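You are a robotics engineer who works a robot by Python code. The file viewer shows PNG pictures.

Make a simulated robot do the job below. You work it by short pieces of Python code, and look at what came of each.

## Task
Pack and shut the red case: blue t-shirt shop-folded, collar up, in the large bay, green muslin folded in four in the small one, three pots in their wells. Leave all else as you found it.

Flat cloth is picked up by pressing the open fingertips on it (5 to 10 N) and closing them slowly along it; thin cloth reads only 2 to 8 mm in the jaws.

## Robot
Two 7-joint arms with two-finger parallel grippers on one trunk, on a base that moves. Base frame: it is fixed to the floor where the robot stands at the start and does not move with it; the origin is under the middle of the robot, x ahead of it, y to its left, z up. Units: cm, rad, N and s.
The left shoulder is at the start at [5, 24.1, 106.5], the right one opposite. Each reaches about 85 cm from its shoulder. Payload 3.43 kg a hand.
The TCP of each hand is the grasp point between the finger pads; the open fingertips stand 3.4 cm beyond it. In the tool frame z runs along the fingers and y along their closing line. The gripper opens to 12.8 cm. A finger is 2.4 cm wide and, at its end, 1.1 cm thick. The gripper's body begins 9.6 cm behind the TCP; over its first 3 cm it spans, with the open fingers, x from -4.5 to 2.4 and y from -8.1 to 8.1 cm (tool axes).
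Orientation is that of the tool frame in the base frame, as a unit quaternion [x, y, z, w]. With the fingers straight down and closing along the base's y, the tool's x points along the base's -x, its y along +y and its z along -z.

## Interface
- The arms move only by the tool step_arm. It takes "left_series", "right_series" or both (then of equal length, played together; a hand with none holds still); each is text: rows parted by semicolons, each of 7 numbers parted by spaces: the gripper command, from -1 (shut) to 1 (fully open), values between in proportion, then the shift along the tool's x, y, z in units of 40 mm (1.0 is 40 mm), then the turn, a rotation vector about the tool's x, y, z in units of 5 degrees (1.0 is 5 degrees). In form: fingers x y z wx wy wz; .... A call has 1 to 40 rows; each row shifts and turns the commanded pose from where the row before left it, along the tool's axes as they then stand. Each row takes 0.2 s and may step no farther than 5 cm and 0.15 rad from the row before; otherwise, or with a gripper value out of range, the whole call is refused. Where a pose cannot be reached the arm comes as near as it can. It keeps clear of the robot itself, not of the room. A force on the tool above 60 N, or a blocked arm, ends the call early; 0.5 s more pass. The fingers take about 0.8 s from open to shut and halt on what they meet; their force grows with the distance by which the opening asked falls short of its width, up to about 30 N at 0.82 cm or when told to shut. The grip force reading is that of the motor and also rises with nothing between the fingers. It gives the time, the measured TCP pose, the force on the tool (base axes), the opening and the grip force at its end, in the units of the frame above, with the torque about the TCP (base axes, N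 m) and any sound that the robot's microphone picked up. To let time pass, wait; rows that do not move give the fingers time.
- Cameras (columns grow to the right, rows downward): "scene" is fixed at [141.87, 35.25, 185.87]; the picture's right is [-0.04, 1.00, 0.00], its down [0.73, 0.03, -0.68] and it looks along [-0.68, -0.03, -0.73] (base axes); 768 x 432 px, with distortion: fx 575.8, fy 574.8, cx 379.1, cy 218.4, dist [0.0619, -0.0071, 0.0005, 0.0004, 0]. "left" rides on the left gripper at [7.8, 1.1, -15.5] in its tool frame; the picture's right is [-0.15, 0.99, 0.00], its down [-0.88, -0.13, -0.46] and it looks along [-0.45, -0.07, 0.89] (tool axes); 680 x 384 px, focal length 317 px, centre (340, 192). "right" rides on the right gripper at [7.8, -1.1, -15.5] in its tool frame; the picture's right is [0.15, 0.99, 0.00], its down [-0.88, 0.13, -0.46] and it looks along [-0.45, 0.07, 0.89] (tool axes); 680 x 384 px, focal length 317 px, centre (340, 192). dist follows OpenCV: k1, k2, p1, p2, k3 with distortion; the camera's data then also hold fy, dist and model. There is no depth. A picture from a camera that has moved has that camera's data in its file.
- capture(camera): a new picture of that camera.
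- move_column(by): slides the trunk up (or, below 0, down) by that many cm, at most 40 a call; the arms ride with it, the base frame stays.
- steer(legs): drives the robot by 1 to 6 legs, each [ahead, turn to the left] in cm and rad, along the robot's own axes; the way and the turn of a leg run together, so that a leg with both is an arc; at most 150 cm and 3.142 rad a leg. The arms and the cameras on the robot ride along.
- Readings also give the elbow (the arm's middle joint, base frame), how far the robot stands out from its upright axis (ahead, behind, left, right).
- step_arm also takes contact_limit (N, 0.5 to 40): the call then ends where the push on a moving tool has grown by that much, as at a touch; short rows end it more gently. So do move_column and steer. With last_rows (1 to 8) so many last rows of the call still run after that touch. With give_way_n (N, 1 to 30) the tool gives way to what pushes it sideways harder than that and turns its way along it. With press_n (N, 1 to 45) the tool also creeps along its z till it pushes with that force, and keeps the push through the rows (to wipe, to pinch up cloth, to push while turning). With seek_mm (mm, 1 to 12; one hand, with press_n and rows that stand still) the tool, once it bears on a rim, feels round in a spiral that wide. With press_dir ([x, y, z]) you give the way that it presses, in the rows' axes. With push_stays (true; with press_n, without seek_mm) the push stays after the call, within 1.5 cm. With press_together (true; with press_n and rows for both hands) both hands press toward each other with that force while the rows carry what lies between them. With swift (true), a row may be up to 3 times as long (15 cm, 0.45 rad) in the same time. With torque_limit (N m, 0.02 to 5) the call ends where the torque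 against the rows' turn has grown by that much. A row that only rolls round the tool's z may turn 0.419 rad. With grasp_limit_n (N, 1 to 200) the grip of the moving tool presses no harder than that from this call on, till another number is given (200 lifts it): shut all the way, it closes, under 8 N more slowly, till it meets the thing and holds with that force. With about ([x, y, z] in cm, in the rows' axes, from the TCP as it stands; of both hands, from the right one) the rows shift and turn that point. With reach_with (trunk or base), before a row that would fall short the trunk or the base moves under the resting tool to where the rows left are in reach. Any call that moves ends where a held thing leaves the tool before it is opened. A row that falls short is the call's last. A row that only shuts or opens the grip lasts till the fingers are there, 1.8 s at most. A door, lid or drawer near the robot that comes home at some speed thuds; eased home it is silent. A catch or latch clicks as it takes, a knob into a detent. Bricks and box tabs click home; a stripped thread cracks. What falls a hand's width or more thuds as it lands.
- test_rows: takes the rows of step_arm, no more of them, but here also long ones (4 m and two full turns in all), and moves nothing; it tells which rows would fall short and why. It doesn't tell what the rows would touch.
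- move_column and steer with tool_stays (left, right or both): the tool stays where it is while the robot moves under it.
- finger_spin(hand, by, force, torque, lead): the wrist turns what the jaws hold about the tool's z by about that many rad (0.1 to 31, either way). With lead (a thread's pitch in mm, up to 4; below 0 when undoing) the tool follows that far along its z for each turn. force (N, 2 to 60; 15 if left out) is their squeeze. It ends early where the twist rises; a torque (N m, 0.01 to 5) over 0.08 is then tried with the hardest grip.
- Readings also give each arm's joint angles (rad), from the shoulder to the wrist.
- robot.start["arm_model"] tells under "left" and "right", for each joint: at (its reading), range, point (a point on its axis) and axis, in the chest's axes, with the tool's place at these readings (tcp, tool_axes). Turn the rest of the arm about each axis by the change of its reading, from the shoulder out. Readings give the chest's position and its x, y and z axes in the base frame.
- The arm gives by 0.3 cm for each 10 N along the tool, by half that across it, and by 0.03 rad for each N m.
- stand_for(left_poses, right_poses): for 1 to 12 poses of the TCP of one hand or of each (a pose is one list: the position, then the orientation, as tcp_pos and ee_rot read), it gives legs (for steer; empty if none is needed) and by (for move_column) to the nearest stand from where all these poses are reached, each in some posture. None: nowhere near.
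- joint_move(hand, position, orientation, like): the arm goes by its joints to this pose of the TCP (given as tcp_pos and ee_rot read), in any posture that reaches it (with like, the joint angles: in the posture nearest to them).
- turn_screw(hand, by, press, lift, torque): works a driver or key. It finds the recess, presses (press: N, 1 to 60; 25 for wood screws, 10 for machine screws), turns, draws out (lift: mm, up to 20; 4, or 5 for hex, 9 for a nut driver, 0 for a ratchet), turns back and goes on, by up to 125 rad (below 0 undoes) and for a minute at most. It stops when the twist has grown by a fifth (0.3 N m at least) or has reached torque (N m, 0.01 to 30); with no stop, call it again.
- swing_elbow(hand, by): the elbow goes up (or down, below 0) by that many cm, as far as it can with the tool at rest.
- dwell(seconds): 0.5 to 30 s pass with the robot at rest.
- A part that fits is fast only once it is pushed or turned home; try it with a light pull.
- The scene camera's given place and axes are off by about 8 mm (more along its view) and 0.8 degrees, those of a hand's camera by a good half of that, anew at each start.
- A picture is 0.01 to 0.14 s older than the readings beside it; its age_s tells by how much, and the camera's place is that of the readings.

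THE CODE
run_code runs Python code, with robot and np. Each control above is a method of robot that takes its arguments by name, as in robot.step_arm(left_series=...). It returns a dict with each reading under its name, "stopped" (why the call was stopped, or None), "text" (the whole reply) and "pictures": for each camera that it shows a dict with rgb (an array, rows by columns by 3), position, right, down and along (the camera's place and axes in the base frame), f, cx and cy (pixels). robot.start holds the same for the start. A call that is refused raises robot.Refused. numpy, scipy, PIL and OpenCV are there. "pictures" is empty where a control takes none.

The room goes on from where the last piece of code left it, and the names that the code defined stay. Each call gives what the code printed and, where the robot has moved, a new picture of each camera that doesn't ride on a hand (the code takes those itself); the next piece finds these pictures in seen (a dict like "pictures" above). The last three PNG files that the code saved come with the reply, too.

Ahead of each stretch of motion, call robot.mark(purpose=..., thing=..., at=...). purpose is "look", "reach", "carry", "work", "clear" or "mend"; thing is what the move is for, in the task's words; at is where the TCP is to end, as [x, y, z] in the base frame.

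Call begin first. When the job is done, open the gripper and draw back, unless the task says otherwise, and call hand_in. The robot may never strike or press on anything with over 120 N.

Request:
begin()

```text
The code runs in /workdir/runs/start0.
time_s: 0.0
left_tcp_pos: [33.7, 28.35, 106.6]
left_ee_rot: [0.0, 1.0, 0.0, 0.0]
left_wrist_force: [0.0, 0.0, 0.0]
left_ft_torque: [0.0, 0.0, 0.0]
left_width: 12.79
left_grasp_force: 0.0
left_joint angles: [-0.19, 2.267, 0.684, 1.955, -0.784, 1.641, -2.416]
left_elbow: [10.5, 47.1, 126.7]
right_tcp_pos: [42.86, -10.26, 99.52]
right_ee_rot: [0.001, 1.0, 0.001, 0.001]
right_wrist_force: [0.0, 0.0, 0.0]
right_ft_torque: [0.0, 0.0, 0.0]
right_width: 12.79
right_grasp_force: 0.2
right_joint angles: [2.021, 0.503, -1.62, 1.686, -1.159, 1.691, -1.941]
right_elbow: [30.4, -37.3, 118.7]
trunk travel left (down, up): [-23.6, 16.5]
robot x, y, heading: [0.12, -0.05, -0.004]
stands out: [47.0, 28.0, 55.0, 43.0]
chest position: [-0.0, 0.0, 106.52]
chest axes: [[1.0, 0.0, 0.0], [0.0, 1.0, 0.0], [0.0, 0.0, 1.0]]
at 0 s; pictures: scene
```

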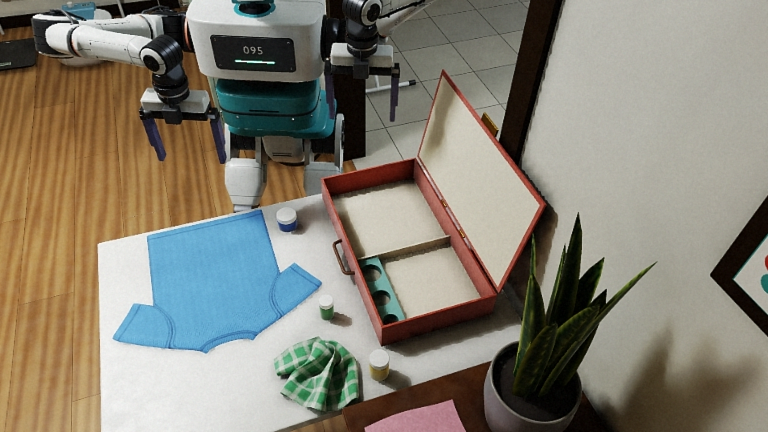

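```python
import cv2, PIL.Image as I
print(robot.start.keys())
print(robot.start['arm_model'])
P={}
for c in ['scene','left','right']:
    r=robot.capture(camera=c)
    P[c]=r['pictures'][c]
    print(c,{k:v for k,v in P[c].items() if k!='rgb'})
def sv(name,img,s=1,box=None):
    if isinstance(img,dict): img=img['rgb']
    img=np.asarray(img).astype(np.uint8)
    if box: img=img[box[1]:box[3],box[0]:box[2]]
    if s!=1: img=cv2.resize(img,None,fx=s,fy=s,interpolation=cv2.INTER_CUBIC)
    I.fromarray(img).save(name+'.png')
sv('scene',P['scene'],2.5,(60,50,620,432));sv('left',P['left'],2);sv('right',P['right'],2)
```

```text
dict_keys(['stopped', 'text', 'time_s', 'left_tcp_pos', 'left_ee_rot', 'left_wrist_force', 'left_ft_torque', 'left_width', 'left_grasp_force', 'left_joint angles', 'left_elbow', 'right_tcp_pos', 'right_ee_rot', 'right_wrist_force', 'right_ft_torque', 'right_width', 'right_grasp_force', 'right_joint angles', 'right_elbow', 'trunk travel left (down, up)', 'robot x, y, heading', 'stands out', 'chest position', 'chest axes', 'pictures', 'arm_model'])
{'left': {'at': [-0.19024, 2.26648, 0.68365, 1.95442, -0.78348, 1.64096, -2.41519], 'range': [[-1.15192, 2.96706], [-0.40143, 2.56563], [-2.56563, 2.56563], [0.03491, 2.51327], [-2.86234, 2.86234], [-2.00713, 2.00713], [-3.00197, 3.00197]], 'point': [[5.0, 17.67, 0.0], [5.0, 24.11, 0.0], [6.13, 31.25, 5.85], [10.46, 47.1, 20.17], [18.49, 41.86, 22.25], [33.7, 28.34, 23.68], [33.7, 28.34, 18.18]], 'axis': [[0.0, -1.0, 0.0], [0.9819, 0.0, -0.1892], [-0.1212, -0.7676, -0.6294], [0.5076, 0.4969, -0.7038], [-0.7456, 0.6627, -0.0698], [0.6643, 0.7475, 0.0003], [0.0, -0.0004, 1.0]], 'slides': [False, False, False, False, False, False, False], 'tcp': [33.7, 28.35, 0.08], 'tool_axes': [[-1.0, 0.0002, 0.0], [0.0002, 1.0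, 0.0004], [0.0, 0.0004, -1.0]]}, 'right': {'at': [2.02161, 0.50213, -1.61879, 1.68634, -1.15838, 1.69087, -1.94046], 'range': [[-1.15192, 2.96706], [-0.40143, 2.56563], [-2.56563, 2.56563], [0.03491, 2.51327], [-2.86234, 2.86234], [-2.00713, 2.00713], [-3.00197, 3.00197]], 'point': [[5.0, -17.68, 0.0], [5.0, -24.12, 0.0], [12.34, -28.59, 3.55], [30.37, -37.28, 12.17], [35.49, -29.16, 14.13], [42.83, -10.28, 16.6], [42.83, -10.28, 11.1]], 'axis': [[0.0, -1.0, 0.0], [0.4357, 0.0, -0.9001], [0.789, -0.4813, 0.3819], [-0.4144, 0.0421, 0.9091], [0.3597, 0.9252, 0.1211], [-0.932, 0.3624, -0.0007], [0.0012, 0.001, -1.0]], 'slides': [False, False, False, False, False, False, False], 'tcp': [42.86, -10.26, -7.0], 'tool_axes': [[-1.0, 0.0012, -0.0012], [0.0012, 1.0, 0.001], [0.0012, 0.001, -1.0]]}}
scene {'position': array([141.87,  35.25, 185.87]), 'right': array([-0.0417,  0.9991,  0.    ]), 'down': array([ 0.7306,  0.0305, -0.6821]), 'along': array([-0.6815, -0.0284, -0.7312]), 'f': 575.8, 'cx': 379.1, 'cy': 218.4, 'fy': 574.8, 'dist': array([ 0.0619, -0.0071,  0.0005,  0.0004,  0.    ]), 'model': 'radial', 'age_s': 0.02}
left {'position': array([ 25.86,  29.5 , 122.15]), 'right': array([1.458e-01, 9.893e-01, 2.000e-04]), 'down': array([ 0.8812, -0.13  ,  0.4546]), 'along': array([ 0.4497, -0.0661, -0.8907]), 'f': 317.2, 'cx': 340.0, 'cy': 192.0, 'age_s': 0.041}
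right {'position': array([ 35.2 , -11.38, 115.01]), 'right': array([-1.460e-01,  9.893e-01,  7.000e-04]), 'down': array([0.8807, 0.1296, 0.4556]), 'along': array([ 0.4506,  0.0671, -0.8902]), 'f': 317.2, 'cx': 340.0, 'cy': 192.0, 'age_s': 0.021}
at 0 s; pictures: scene.png, left.png, right.png
```

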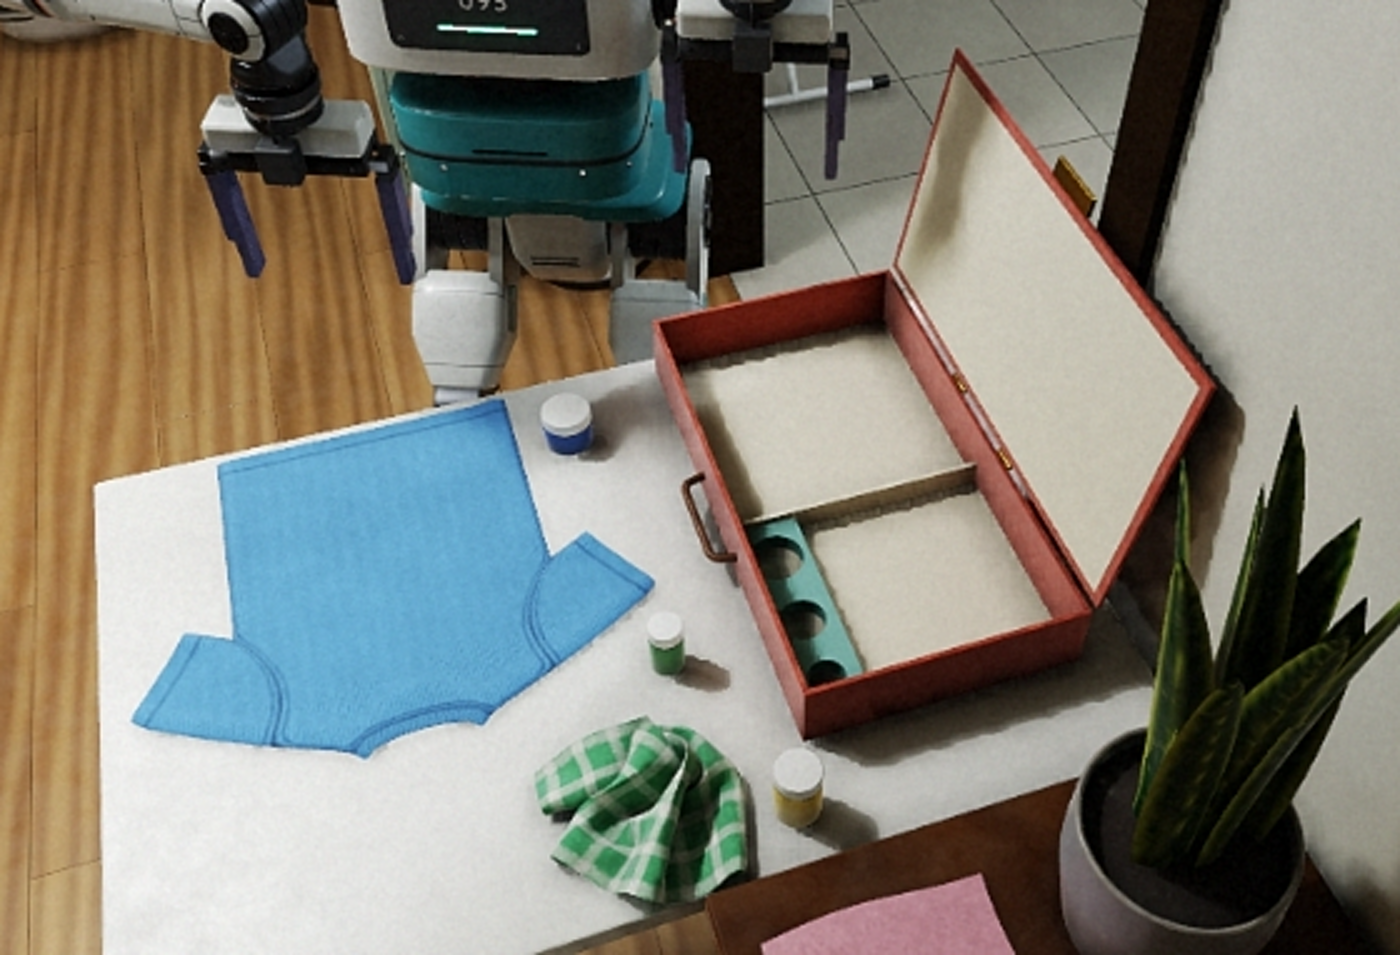

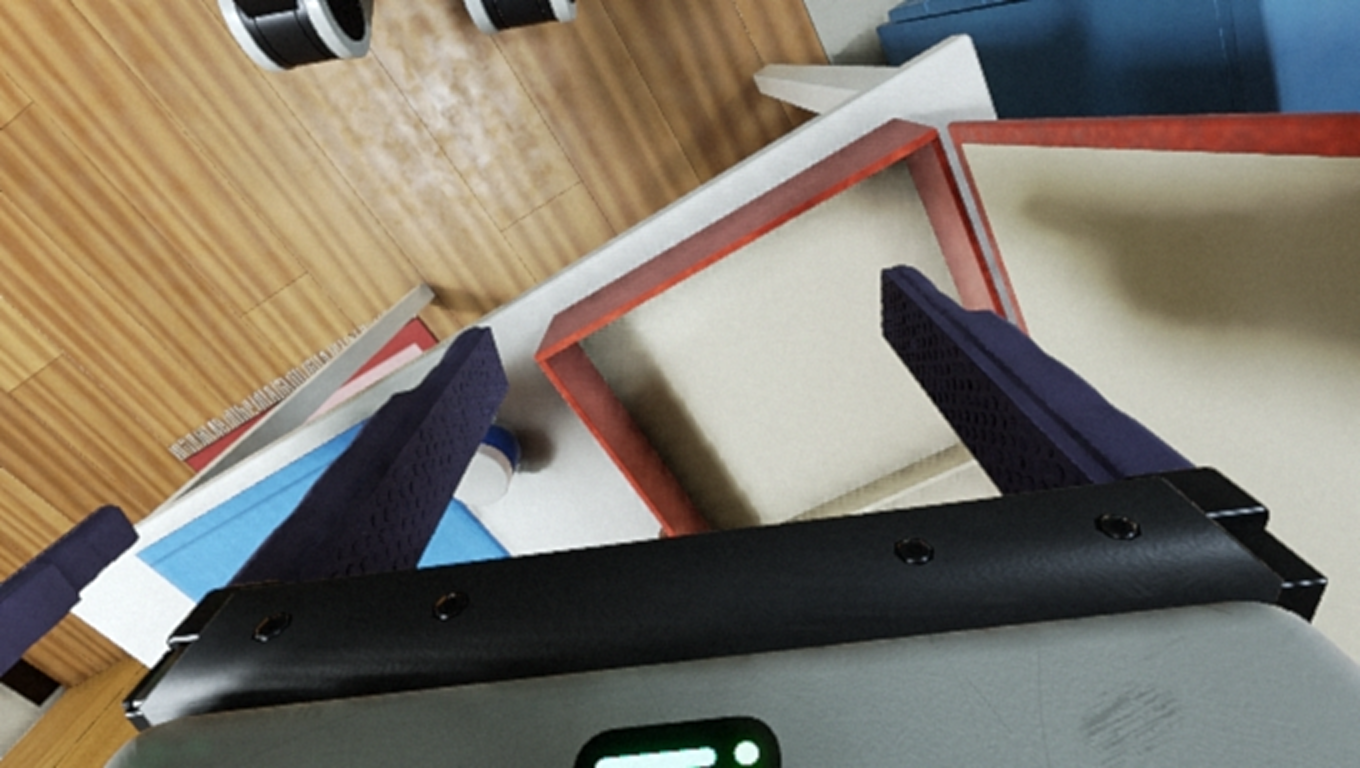

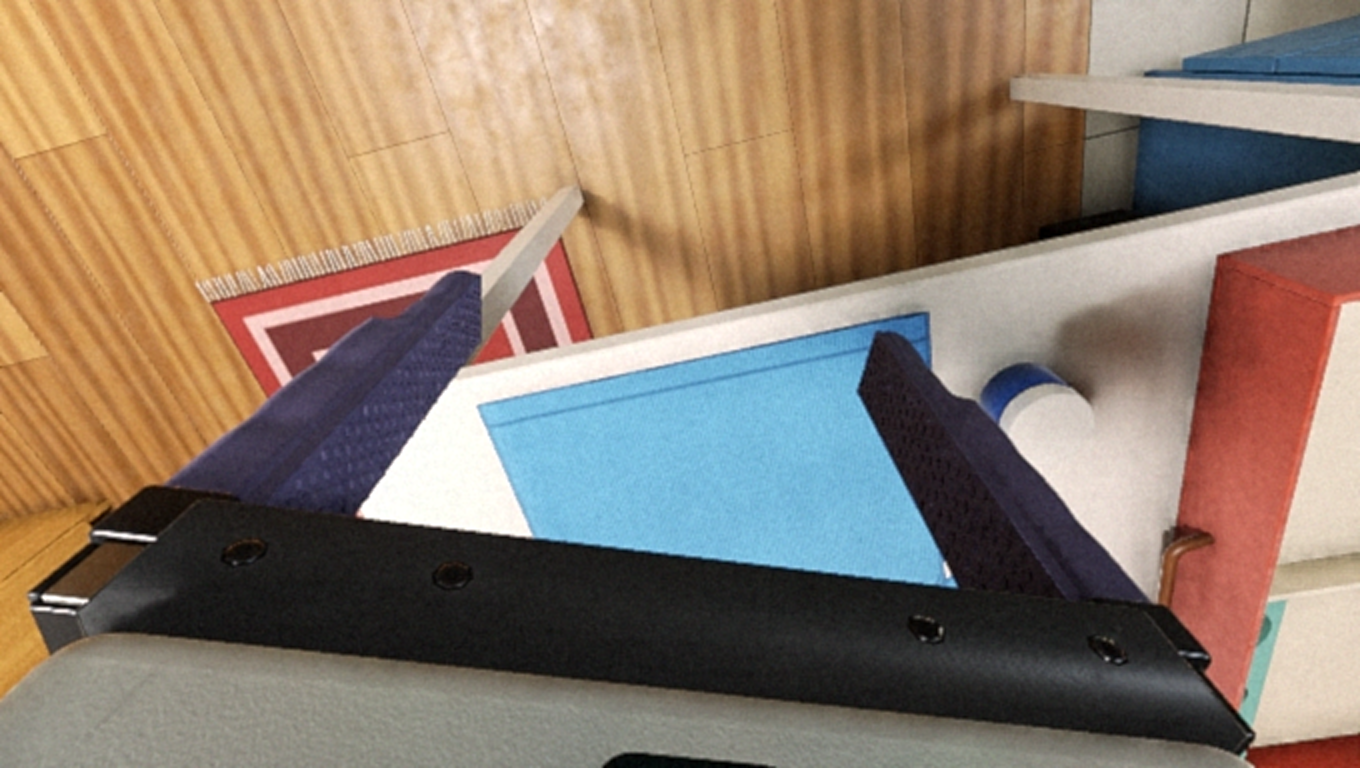

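```python
from scipy.spatial.transform import Rotation as R
np.set_printoptions(precision=2,suppress=True,linewidth=150)
def ray(c,u,v):
    if 'dist' in c:
        K=np.array([[c['f'],0,c['cx']],[0,c.get('fy',c['f']),c['cy']],[0,0,1]])
        x,y=cv2.undistortPoints(np.array([[[u,v]]],float),K,np.array(c['dist'],float))[0,0]
    else: x,y=(u-c['cx'])/c['f'],(v-c['cy'])/c['f']
    d=np.array(c['along'])+x*np.array(c['right'])+y*np.array(c['down'])
    return np.array(c['position'],float),d/np.linalg.norm(d)
def onz(c,u,v,z):
    o,d=ray(c,u,v); return o+d*(z-o[2])/d[2]
def proj(c,p):
    p=np.array(p,float)-c['position']; q=np.array([p@c['right'],p@c['down'],p@c['along']])
    x,y=q[0]/q[2],q[1]/q[2]
    if 'dist' in c:
        k1,k2,p1,p2,k3=c['dist']; r2=x*x+y*y; s=1+k1*r2+k2*r2*r2+k3*r2**3
        x,y=x*s+2*p1*x*y+p2*(r2+2*x*x), y*s+p1*(r2+2*y*y)+2*p2*x*y
    return np.array([c['cx']+c['f']*x,c['cy']+c.get('fy',c['f'])*y])
def tri(*obs):
    A=np.zeros((3,3));b=np.zeros(3);rs=[]
    for c,u,v in obs:
        o,d=ray(c,u,v);M=np.eye(3)-np.outer(d,d);A+=M;b+=M@o;rs.append((o,M))
    p=np.linalg.solve(A,b)
    return p,[round(float(np.linalg.norm(M@(p-o))),2) for o,M in rs]
S=lambda u,v:(P['scene'],60+(u+.5)/2.5-.5,50+(v+.5)/2.5-.5)
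L=lambda u,v:(P['left'],(u+.5)/2-.5,(v+.5)/2-.5)
Rr=lambda u,v:(P['right'],(u+.5)/2-.5,(v+.5)/2-.5)
print('rim corner',tri(S(655,321),L(536,359),Rr(1335,303)),tri(L(536,359),Rr(1335,303)))
print('rim corner hinge',tri(S(893,270),L(937,129)))
print('case base corner',tri(L(553,316),Rr(1218,256)))
print('hem L',tri(S(503,400),Rr(929,313)))
print('hem R',tri(S(219,465),Rr(479,405),L(138,553)),tri(Rr(479,405),L(138,553)))
print('blue top',tri(S(567,410),Rr(1048,421)))
sv('a',P['scene'],6,(310,140,530,350));sv('b',P['scene'],5,(100,190,340,370));sv('c',P['scene'],8,(260,280,410,420))
```

```text
rim corner (array([39.86, 17.93, 89.36]), [1.12, 1.2, 0.47]) (array([40.3 , 18.82, 88.2 ]), [0.19, 0.19])
rim corner hinge (array([30.59, 40.65, 89.75]), [0.49, 0.49])
case base corner (array([40.13, 18.64, 81.41]), [0.16, 0.16])
hem L (array([45.04,  2.64, 84.15]), [0.44, 0.44])
hem R (array([ 54.8 , -21.04,  82.7 ]), [1.95, 0.67, 1.34]) (array([ 55.5 , -20.74,  81.26]), [0.04, 0.04])
blue top (array([48.85,  9.56, 86.87]), [0.16, 0.16])
at 0 s; pictures: a.png, b.png, c.png
```

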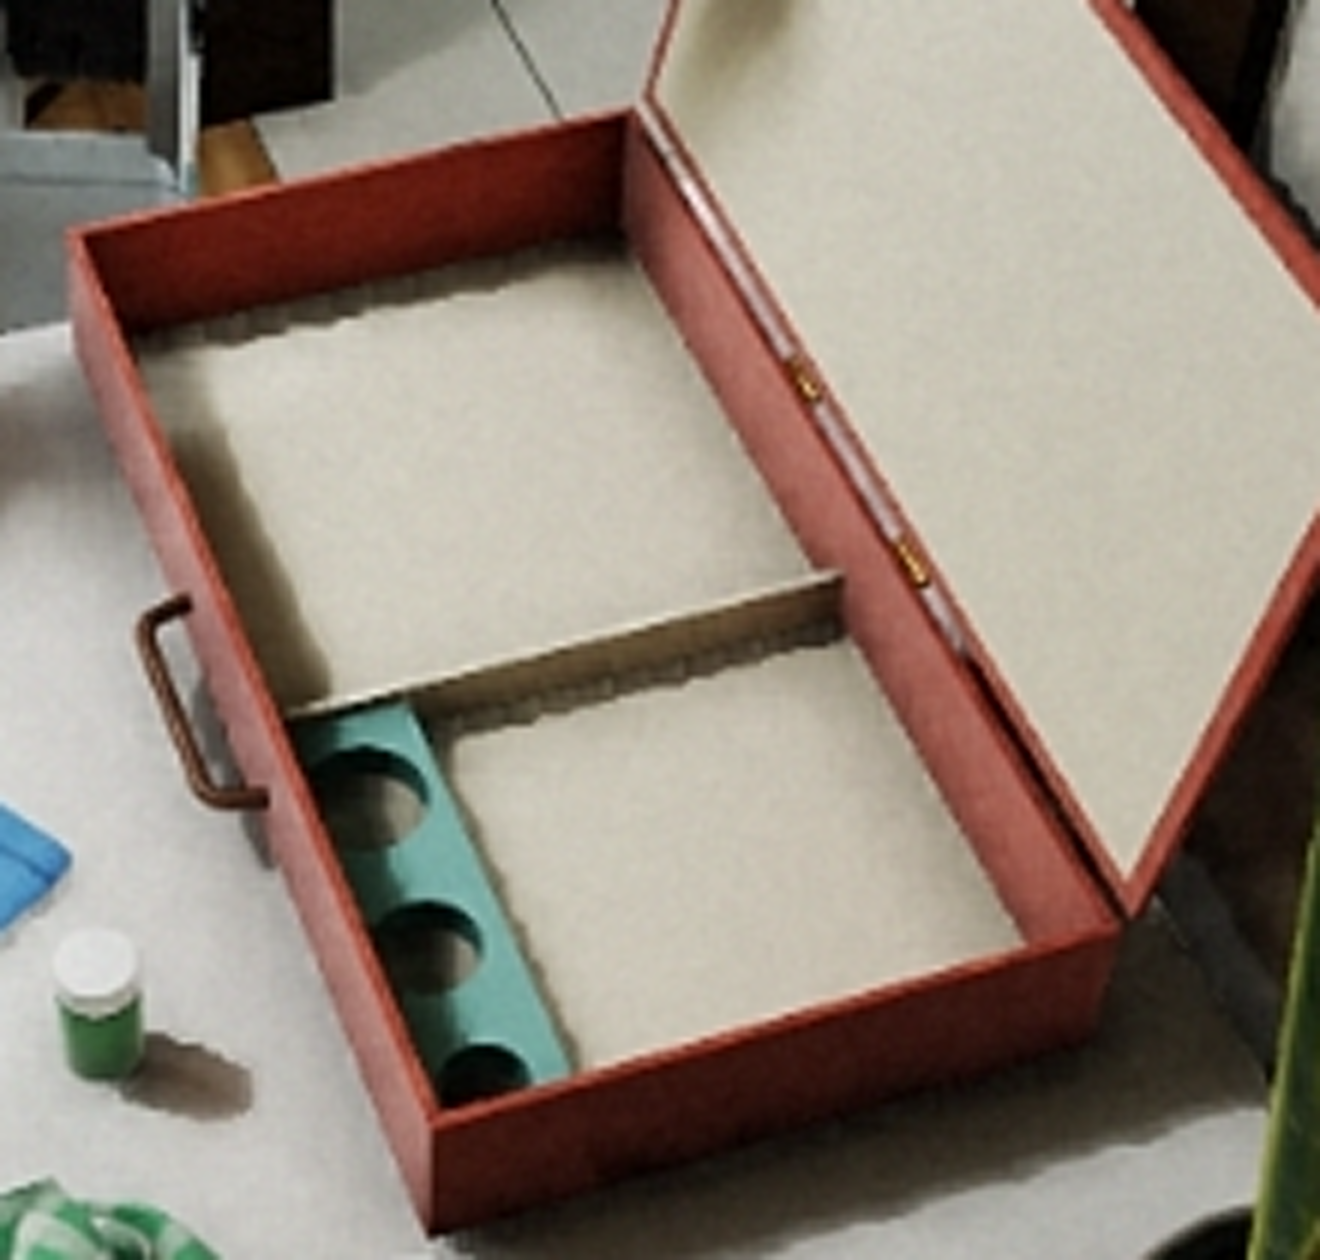

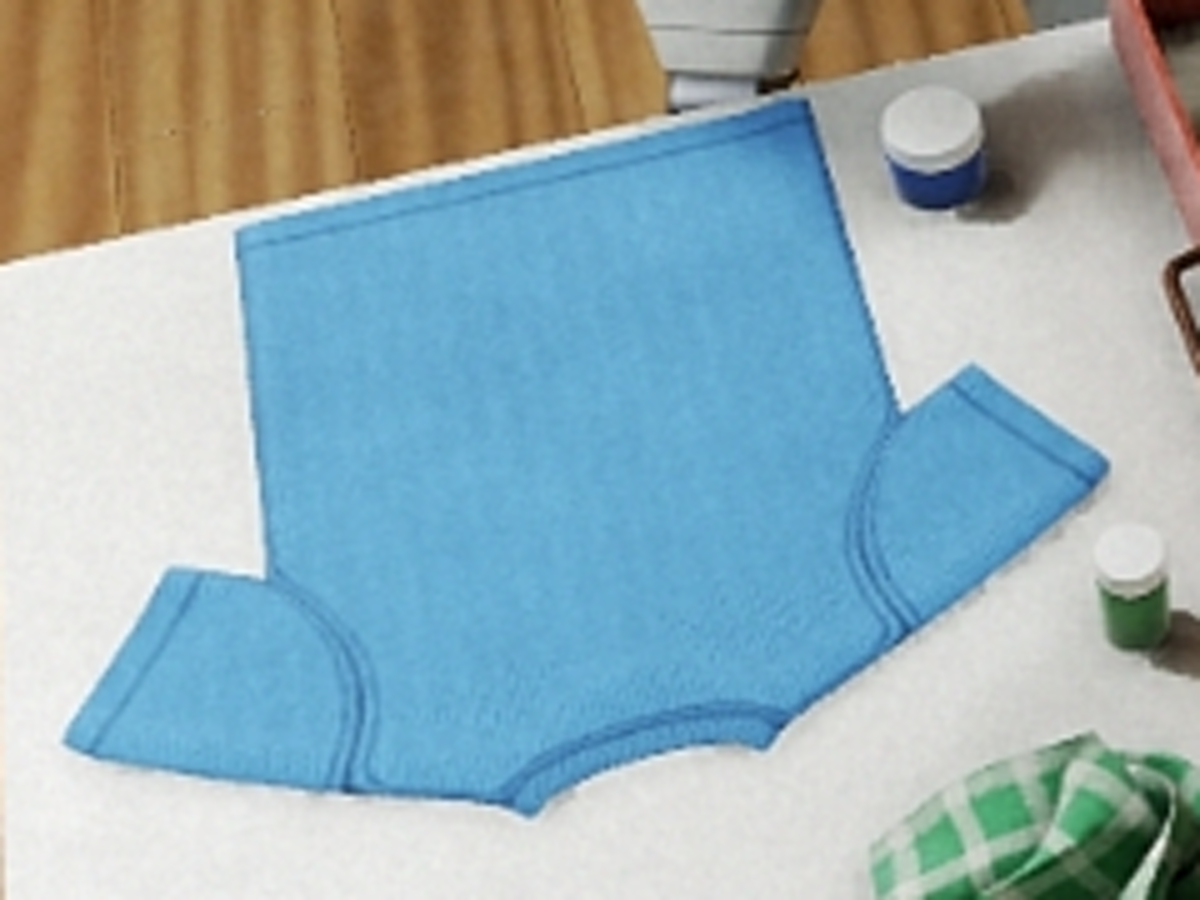

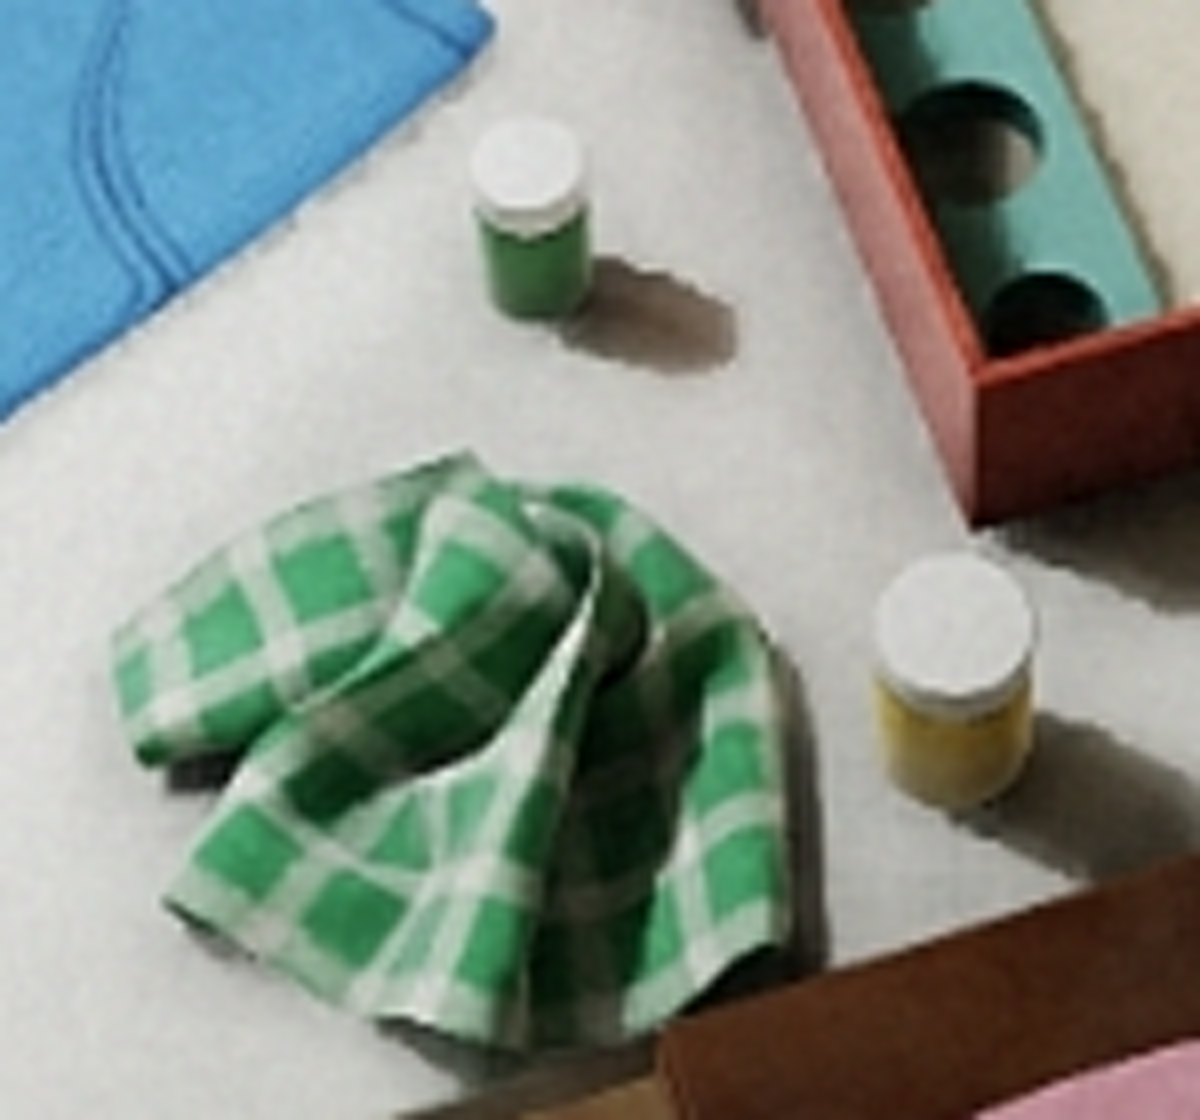

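```python
# average several frames to cut the grain
def avg(cam,n=6):
    ps=[robot.capture(camera=cam)['pictures'][cam] for i in range(n)]
    p=dict(ps[-1]); p['rgb']=np.mean([q['rgb'].astype(float) for q in ps],0).round().astype(np.uint8); return p
for c in ['scene','left','right']: P[c]=avg(c)
img=cv2.resize(P['scene']['rgb'][60:190,130:420],None,fx=5,fy=5,interpolation=cv2.INTER_CUBIC)
for t in [(42.86,-10.26-6.95,96.12),(42.86,-10.26+6.95,96.12),(33.7,28.35-6.95,103.2),(33.7,28.35+6.95,103.2)]:
    uv=proj(P['scene'],t);print(uv,(uv-[130,60]+.5)*5-.5)
    cv2.circle(img,tuple(((uv-[130,60]+.5)*5).astype(int)),3,(255,0,0),-1)
sv('a',img)
sv('b',P['scene'],2)
```

```text
[170.91 163.69] [206.56 520.44]
[230.9  165.54] [506.51 529.69]
[339.12 119.71] [1047.61  300.55]
[398.71 121.26] [1345.56  308.28]
at 0 s; pictures: a.png, b.png
```

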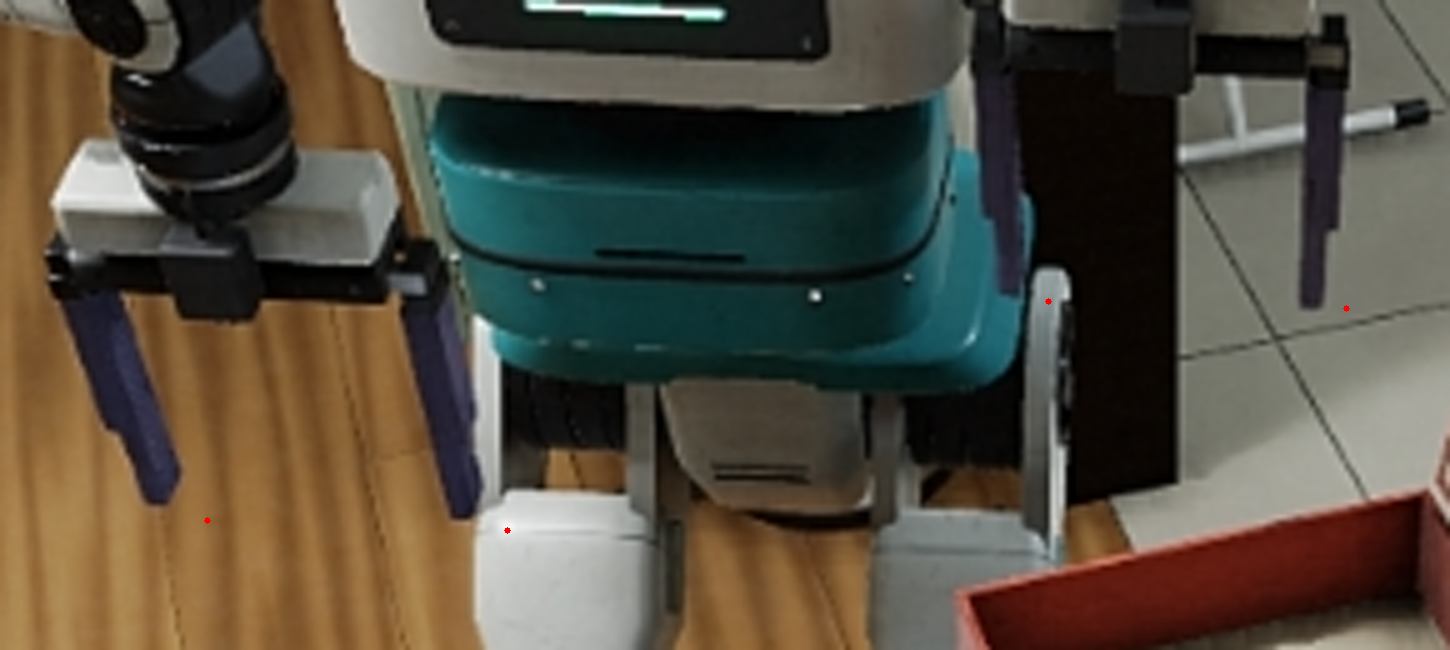

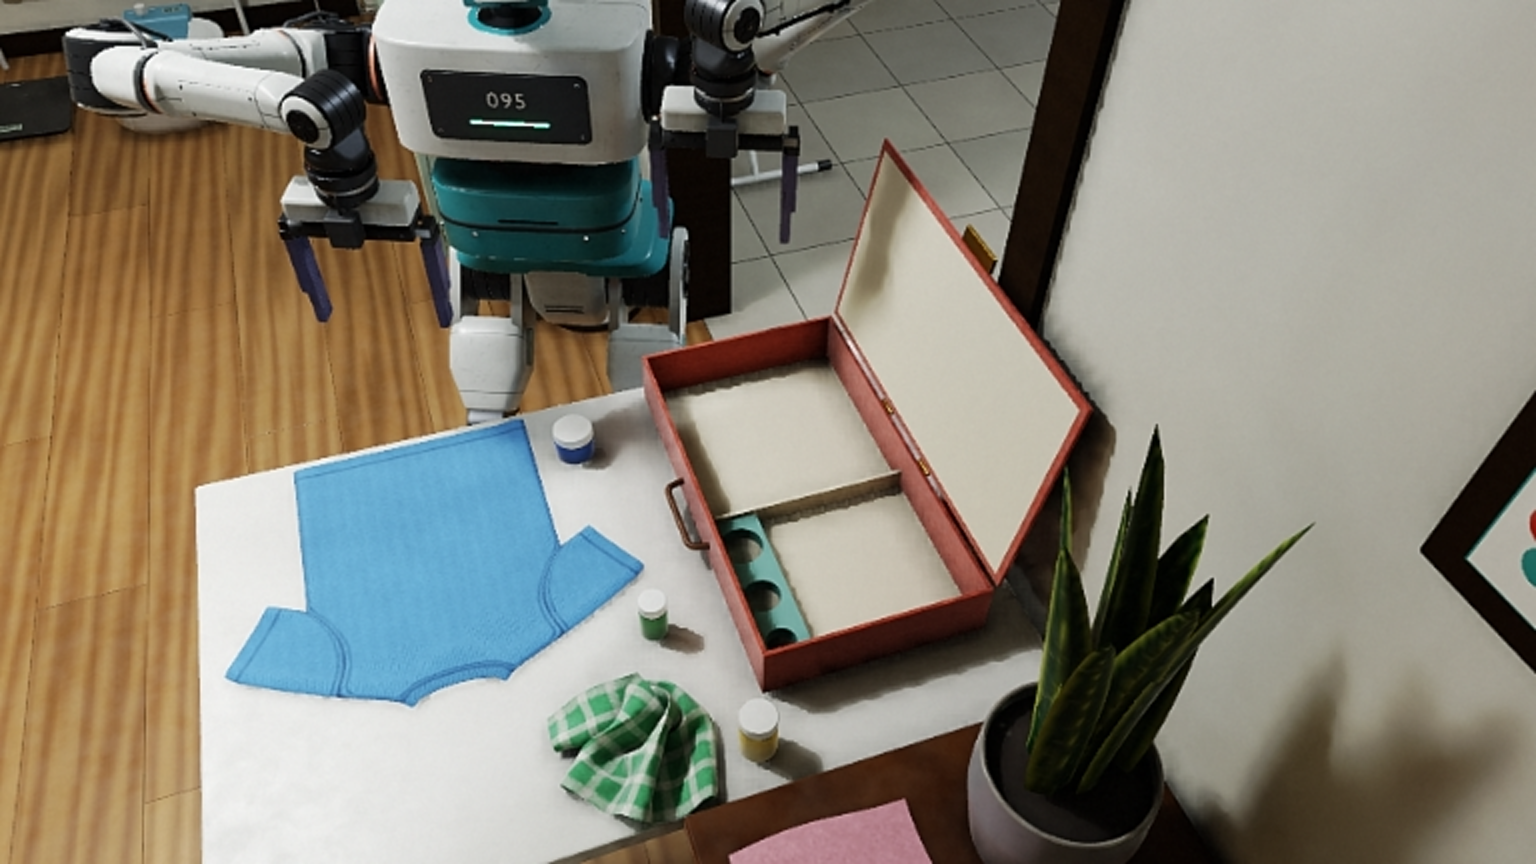

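```python
from scipy.optimize import least_squares
def adj(c,x):
    c=dict(c);Rm=R.from_rotvec(np.radians(x[3:6])).as_matrix()
    c['position']=np.array(c['position'])+x[:3]
    for k in ['right','down','along']: c[k]=Rm@np.array(c[k])
    return c
Z=lambda u,v,x0,y0,s:(x0+(u+.5)/s-.5,y0+(v+.5)/s-.5)
fix=[((42.86+.8,-10.26-6.95,96.12),Z(154,504,130,60,5)),((42.86+.8,-10.26+6.95,96.12),Z(460,518,130,60,5)),((33.7+.8,28.35-6.95,103.2),Z(1008,295,130,60,5)),((33.7+.8,28.35+6.95,103.2),Z(1311,308,130,60,5))]
H=lambda u,v:Z(u,v,0,0,2)
pts={'rimA':dict(scene=Z(67,231,310,140,6),left=H(536,359),right=H(1335,303)),
'rimB':dict(scene=Z(637,104,310,140,6),left=H(937,129)),
'baseA':dict(left=H(553,316),right=H(1218,256)),
'hemL':dict(scene=Z(807,99,100,190,5),right=H(929,313)),
'hemR':dict(scene=Z(236,231,100,190,5),right=H(479,405),left=H(138,553)),
'blue':dict(scene=Z(932,120,100,190,5),right=H(1048,421)),
'tabR':dict(scene=H(195,487),left=H(73,607)),
}
del pts['tabR']
names=list(pts)
def res(x):
    cams={k:adj(P[k],x[6*i:6*i+6]) for i,k in enumerate(['scene','left','right'])}
    r=[x[:3]/.6,x[3:6]/.6,x[6:18]/.3]
    for p,uv in fix: r.append((proj(cams['scene'],p)-uv)/1.0)
    X=x[18:].reshape(-1,3)
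    for n,p in zip(names,X):
        for k,uv in pts[n].items(): r.append((proj(cams[k],p)-uv)/.6)
    g=lambda n:X[names.index(n)]
    r.append([(g('hemL')[2]-g('hemR')[2])/.05,(g('hemL')[2]-.3-g('baseA')[2])/.15,(g('rimA')[2]-g('rimB')[2])/.05,(g('rimA')[0]-g('baseA')[0])/.1,(g('rimA')[1]-g('baseA')[1])/.1])
    return np.concatenate(r)
x0=np.r_[np.zeros(18),np.concatenate([tri(*[(P[k],*uv) for k,uv in pts[n].items()])[0] for n in names])]
o=least_squares(res,x0);print(o.x[:18].reshape(3,6),o.cost);print(dict(zip(names,o.x[18:].reshape(-1,3))));print(o.fun)
XS=o.x[:6].copy()
SC=adj(P['scene'],XS)
```

```text
[[-0.39  0.12 -0.39  0.98 -0.26 -0.03]
 [-0.19  0.01  0.54 -0.1  -0.04 -0.29]
 [-0.41  0.02  0.44 -0.04 -0.06  0.36]] 12.413483214911075
{'rimA': array([39.84, 18.66, 88.86]), 'rimB': array([30.6 , 41.6 , 88.86]), 'baseA': array([39.73, 18.56, 82.03]), 'hemL': array([45.07,  4.15, 82.34]), 'hemR': array([ 54.82, -20.48,  82.32]), 'blue': array([49.09, 11.12, 85.59])}
[-0.65  0.21 -0.64  1.64 -0.44 -0.06 -0.62  0.02  1.79 -0.33 -0.14 -0.96 -1.36  0.06  1.47 -0.14 -0.22  1.2  -0.06 -0.36 -0.16 -0.51  0.47 -0.87
  0.02 -1.08  0.26  0.45 -0.82  0.18  0.12 -0.6  -0.93  0.21  0.35 -0.04  0.72 -0.05 -0.05  0.59  0.09  0.75 -0.02 -0.26  1.06 -0.11 -0.38  0.42
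 -0.33 -0.04 -0.67  0.49  0.33 -0.09  0.25  0.01  0.03  1.08  0.93]
at 0 s; pictures: none, as the robot has not moved
```

```python
TH=np.radians(21.7);U=np.array([np.cos(TH),np.sin(TH),0]);V=np.array([-np.sin(TH),np.cos(TH),0])
T=lambda p:np.array([np.dot(p,U),np.dot(p,V),p[2]])
B=lambda u,v,z:u*U+v*V+np.array([0,0,z])
ZT=82.0
def projN(c,p):
    p=p-np.array(c['position']);x=p@c['right'];y=p@c['down'];z=p@c['along'];z=np.where(z>.1,z,.1);x=x/z;y=y/z
    if 'dist' in c:
        k1,k2,p1,p2,k3=c['dist']; r2=x*x+y*y; s=1+k1*r2+k2*r2*r2+k3*r2**3
        x,y=x*s+2*p1*x*y+p2*(r2+2*x*x), y*s+p1*(r2+2*y*y)+2*p2*x*y
    return c['cx']+c['f']*x,c['cy']+c.get('fy',c['f'])*y
def top(c,name,z=None,ur=(35,110),vr=(-60,50),s=12,grid=5,marks=()):
    # picture: up = +u (away from robot), left = +v
    z=ZT if z is None else z
    uu=ur[1]-(np.arange(int((ur[1]-ur[0])*s))+.5)/s; vv=vr[1]-(np.arange(int((vr[1]-vr[0])*s))+.5)/s
    p=uu[:,None,None]*U+vv[None,:,None]*V+np.array([0,0,z])
    x,y=projN(c,p); im=cv2.remap(c['rgb'],x.astype(np.float32),y.astype(np.float32),cv2.INTER_CUBIC)
    raw=im.copy()
    if grid:
        ov=im.copy()
        for u in np.arange(np.ceil(ur[0]/grid)*grid,ur[1],grid):
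            r=int((ur[1]-u)*s);cv2.line(ov,(0,r),(im.shape[1],r),(0,0,0),1)
        for v in np.arange(np.ceil(vr[0]/grid)*grid,vr[1],grid):
            r=int((vr[1]-v)*s);cv2.line(ov,(r,0),(r,im.shape[0]),(0,0,0),1)
        im=cv2.addWeighted(im,.75,ov,.25,0)
        for u in np.arange(np.ceil(ur[0]/grid)*grid,ur[1],grid): cv2.putText(im,'%g'%u,(2,int((ur[1]-u)*s)+4),0,.45,(255,0,255),1,cv2.LINE_AA)
        for v in np.arange(np.ceil(vr[0]/grid)*grid,vr[1],grid): cv2.putText(im,'%g'%v,(int((vr[1]-v)*s)-10,14),0,.45,(255,0,255),1,cv2.LINE_AA)
    for m in marks: cv2.circle(im,(int((vr[1]-m[1])*s),int((ur[1]-m[0])*s)),3,(255,0,0),-1)
    if name: sv(name,im)
    return raw
top(SC,'a')
A6=lambda u,v:Z(u,v,310,140,6);B5=lambda u,v:Z(u,v,100,190,5);C8=lambda u,v:Z(u,v,260,280,8)
for n,uv,z in [('hemL',B5(807,99),82.3),('hemR',B5(236,231),82.3),('pitL',B5(902,413),82.3),('pitR',B5(269,578),82.3),('cuffL lo',B5(972,364),82.3),('cuffL hi',B5(1110,467),82.3),('cuffR lo',B5(168,568),82.3),('cuffR hi',B5(64,743),82.3),('shL',B5(912,632),82.3),('shR',B5(345,792),82.3),('neckL',B5(768,750),82.3),('neckR',B5(531,818),82.3),('neckmid',B5(650,757),82.3),
 ('rimA',A6(67,231),88.86),('rimB',A6(637,104),88.86),('rimC',A6(432,1124),88.86),('rimD',A6(1122,926),88.86),('baseC',A6(432,1236),82),('floorB',A6(628,245),82.5),('divbase',A6(845,635),82.5),('divtop',A6(842,572),86.5),('well1',A6(365,797),85),('well2',A6(425,947),85),('well3',A6(483,1085),85),
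 ('blue',B5(932,120),85.8),('green',C8(528,162),87),('yellow',C8(955,622),87),('tabR',H(195,487),82),('tabR2',H(203,860),82),('tabfar',H(820,775),82),('tabfar2',H(610,850),82)]:
    p=onz(SC,*uv,z);print(n,p,T(p))
```

```text
hemL [44.88  4.11 82.3 ] [ 43.21 -12.78  82.3 ]
hemR [ 54.83 -20.63  82.3 ] [ 43.31 -39.44  82.3 ]
pitL [63.85 11.79 82.3 ] [ 63.69 -12.66  82.3 ]
pitR [ 73.81 -13.22  82.3 ] [ 63.7  -39.58  82.3 ]
cuffL lo [60.93 14.5  82.3 ] [61.97 -9.06 82.3 ]
cuffL hi [66.34 21.36 82.3 ] [69.54 -4.68 82.3 ]
cuffR lo [ 73.5  -17.53  82.3 ] [ 61.81 -43.47  82.3 ]
cuffR hi [ 81.94 -18.8   82.3 ] [ 69.18 -47.76  82.3 ]
shL [75.25 14.04 82.3 ] [ 75.1  -14.78  82.3 ]
shR [83.68 -7.13 82.3 ] [ 75.12 -37.57  82.3 ]
neckL [81.09  9.14 82.3 ] [ 78.72 -21.49  82.3 ]
neckR [84.53  0.44 82.3 ] [ 78.7  -30.85  82.3 ]
neckmid [81.62  4.49 82.3 ] [ 77.49 -26.01  82.3 ]
rimA [39.74 18.61 88.86] [43.81  2.6  88.86]
rimB [30.54 41.75 88.86] [43.81 27.5  88.86]
rimC [80.96 35.01 88.86] [88.17  2.59 88.86]
rimD [71.9  58.12 88.86] [88.3  27.42 88.86]
baseC [81.03 35.15 82.  ] [88.29  2.69 82.  ]
floorB [32.49 41.77 82.5 ] [45.63 26.8  82.5 ]
divbase [54.08 50.21 82.5 ] [68.81 26.65 82.5 ]
divtop [54.34 49.65 86.5 ] [68.85 26.04 86.5 ]
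well1 [64.91 32.03 85.  ] [72.15  5.76 85.  ]
well2 [71.38 34.47 85.  ] [79.07  5.64 85.  ]
well3 [76.92 36.66 85.  ] [85.03  5.62 85.  ]
blue [49.18 11.26 85.8 ] [49.85 -7.73 85.8 ]
green [73.95 23.27 87.  ] [77.32 -5.72 87.  ]
yellow [86.48 34.75 87.  ] [93.2   0.31 87.  ]
tabR [ 57.4  -31.14  82.  ] [ 41.81 -50.16  82.  ]
tabR2 [100.11 -14.2   82.  ] [ 87.76 -50.2   82.  ]
tabfar [89.73 40.88 82.  ] [98.49  4.81 82.  ]
tabfar2 [97.91 21.78 82.  ] [ 99.02 -15.96  82.  ]
at 0 s; pictures: a.png
```

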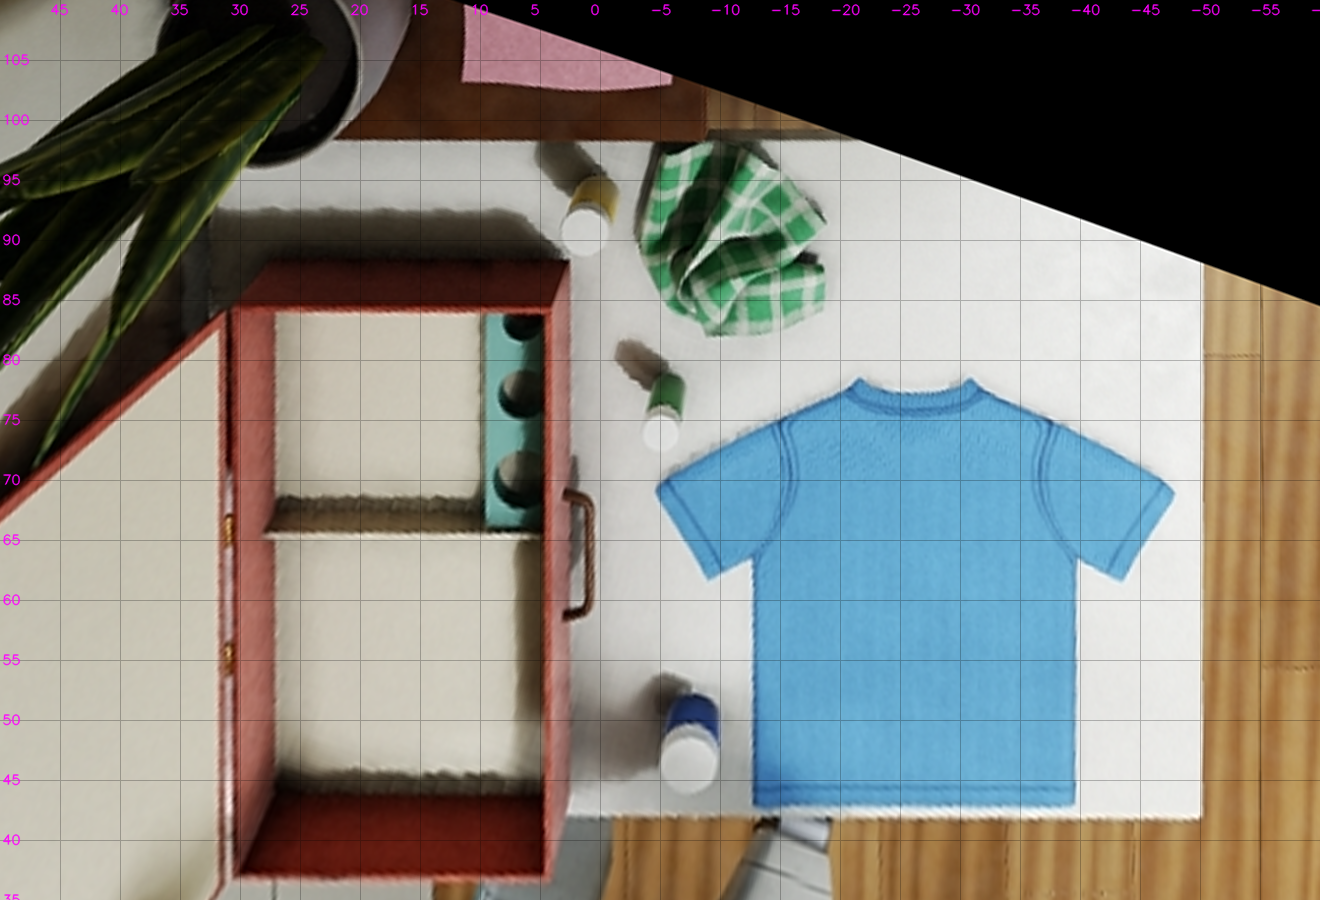

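```python
def ony(c,u,v,y):
    o,d=ray(c,u,v); return o+d*(y-o[1])/d[1]
F5=lambda u,v:Z(u,v,130,60,5)
print('waist slot',ony(SC,*F5(670,256),0),'lower slot',ony(SC,*F5(760,470),0),'screen',ony(SC,*H(506,106),0))
def sym(a,b):
    o,d=ray(SC,*a);o2,d2=ray(SC,*b);m=np.array([1,-1,1]);o2=o2*m;d2=d2*m
    t=np.linalg.lstsq(np.c_[d,-d2],o2-o,rcond=None)[0];return o+d*t[0],o2+d2*t[1]
print('dots',sym(F5(538,285),F5(815,295)))
print('screen corners',sym(H(428,137),H(592,143)))
print('knee',sym(F5(570,535),F5(955,556)))
print('hip disc',sym(F5(484,318),F5(1050,268)))
LC=adj(P['left'],o.x[6:12]);RC=adj(P['right'],o.x[12:18])
for n,c,uv in [('wheelR',LC,H(290,60)),('wheelL',LC,H(520,25)),('legR',RC,H(578,195)),('legR',LC,H(428,290)),('legL',RC,H(1012,90)),('legL',LC,H(758,80))]:
    p=onz(c,*uv,0);print(n,p,T(p))
print('table near-left',T(onz(LC,*H(968,36),82)))
def onu(c,u,v,uu):
    o_,d=ray(c,u,v); return o_+d*(uu-o_@U)/(d@U)
print('lid near top',T(onu(SC,*H(886,139),43.8)),'lid far top',T(onu(SC,*H(1091,409),88.2)),'latch',T(onu(SC,*H(972,226),63)),T(onu(SC,*H(995,260),69)))
print('lid base',T(onu(SC,*H(835,314),43.8)),T(onu(SC,*H(998,584),88.2)))
print(robot.stand_for(left_poses=[list(B(93,0,86))+[0,1,0,0]])['text'])
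sv('a',P['scene'],6,(420,50,570,230));sv('b',P['scene'],6,(200,100,370,230))
```

```text
waist slot [13.38  0.   88.35] lower slot [ 0.33  0.   61.64] screen [ 14.55   0.   106.88]
dots (array([13.2 , -7.7 , 85.83]), array([13.13, -7.7 , 85.92]))
screen corners (array([ 15.32, -10.4 , 102.43]), array([ 15.23, -10.4 , 102.55]))
knee (array([  2.37, -12.63,  57.09]), array([  2.58, -12.63,  56.86]))
hip disc (array([ -5.95, -18.08,  68.12]), array([ -8.8 , -18.4 ,  71.84]))
wheelR [ 15.5  -37.18   0.  ] [  0.66 -40.28   0.  ]
wheelL [16.38  3.4   0.  ] [16.48 -2.9   0.  ]
legR [ 58.77 -26.09   0.  ] [ 44.96 -45.97   0.  ]
legR [ 58.84 -27.31   0.  ] [ 44.57 -47.13   0.  ]
legL [30.96 43.43  0.  ] [44.82 28.9   0.  ]
legL [30.75 42.23  0.  ] [44.19 27.86  0.  ]
table near-left [41.87 32.42 82.  ]
lid near top [ 43.8   32.28 113.41] lid far top [ 88.2   32.35 113.46] latch [ 63.    33.14 114.97] [ 69.    32.56 115.34]
lid base [43.8  27.92 88.79] [88.2  27.88 89.28]
legs: [[22.5, 0.0], [0.0, -1.047]]
by: 0.0
at 0 s; pictures: scene, a.png, b.png
```

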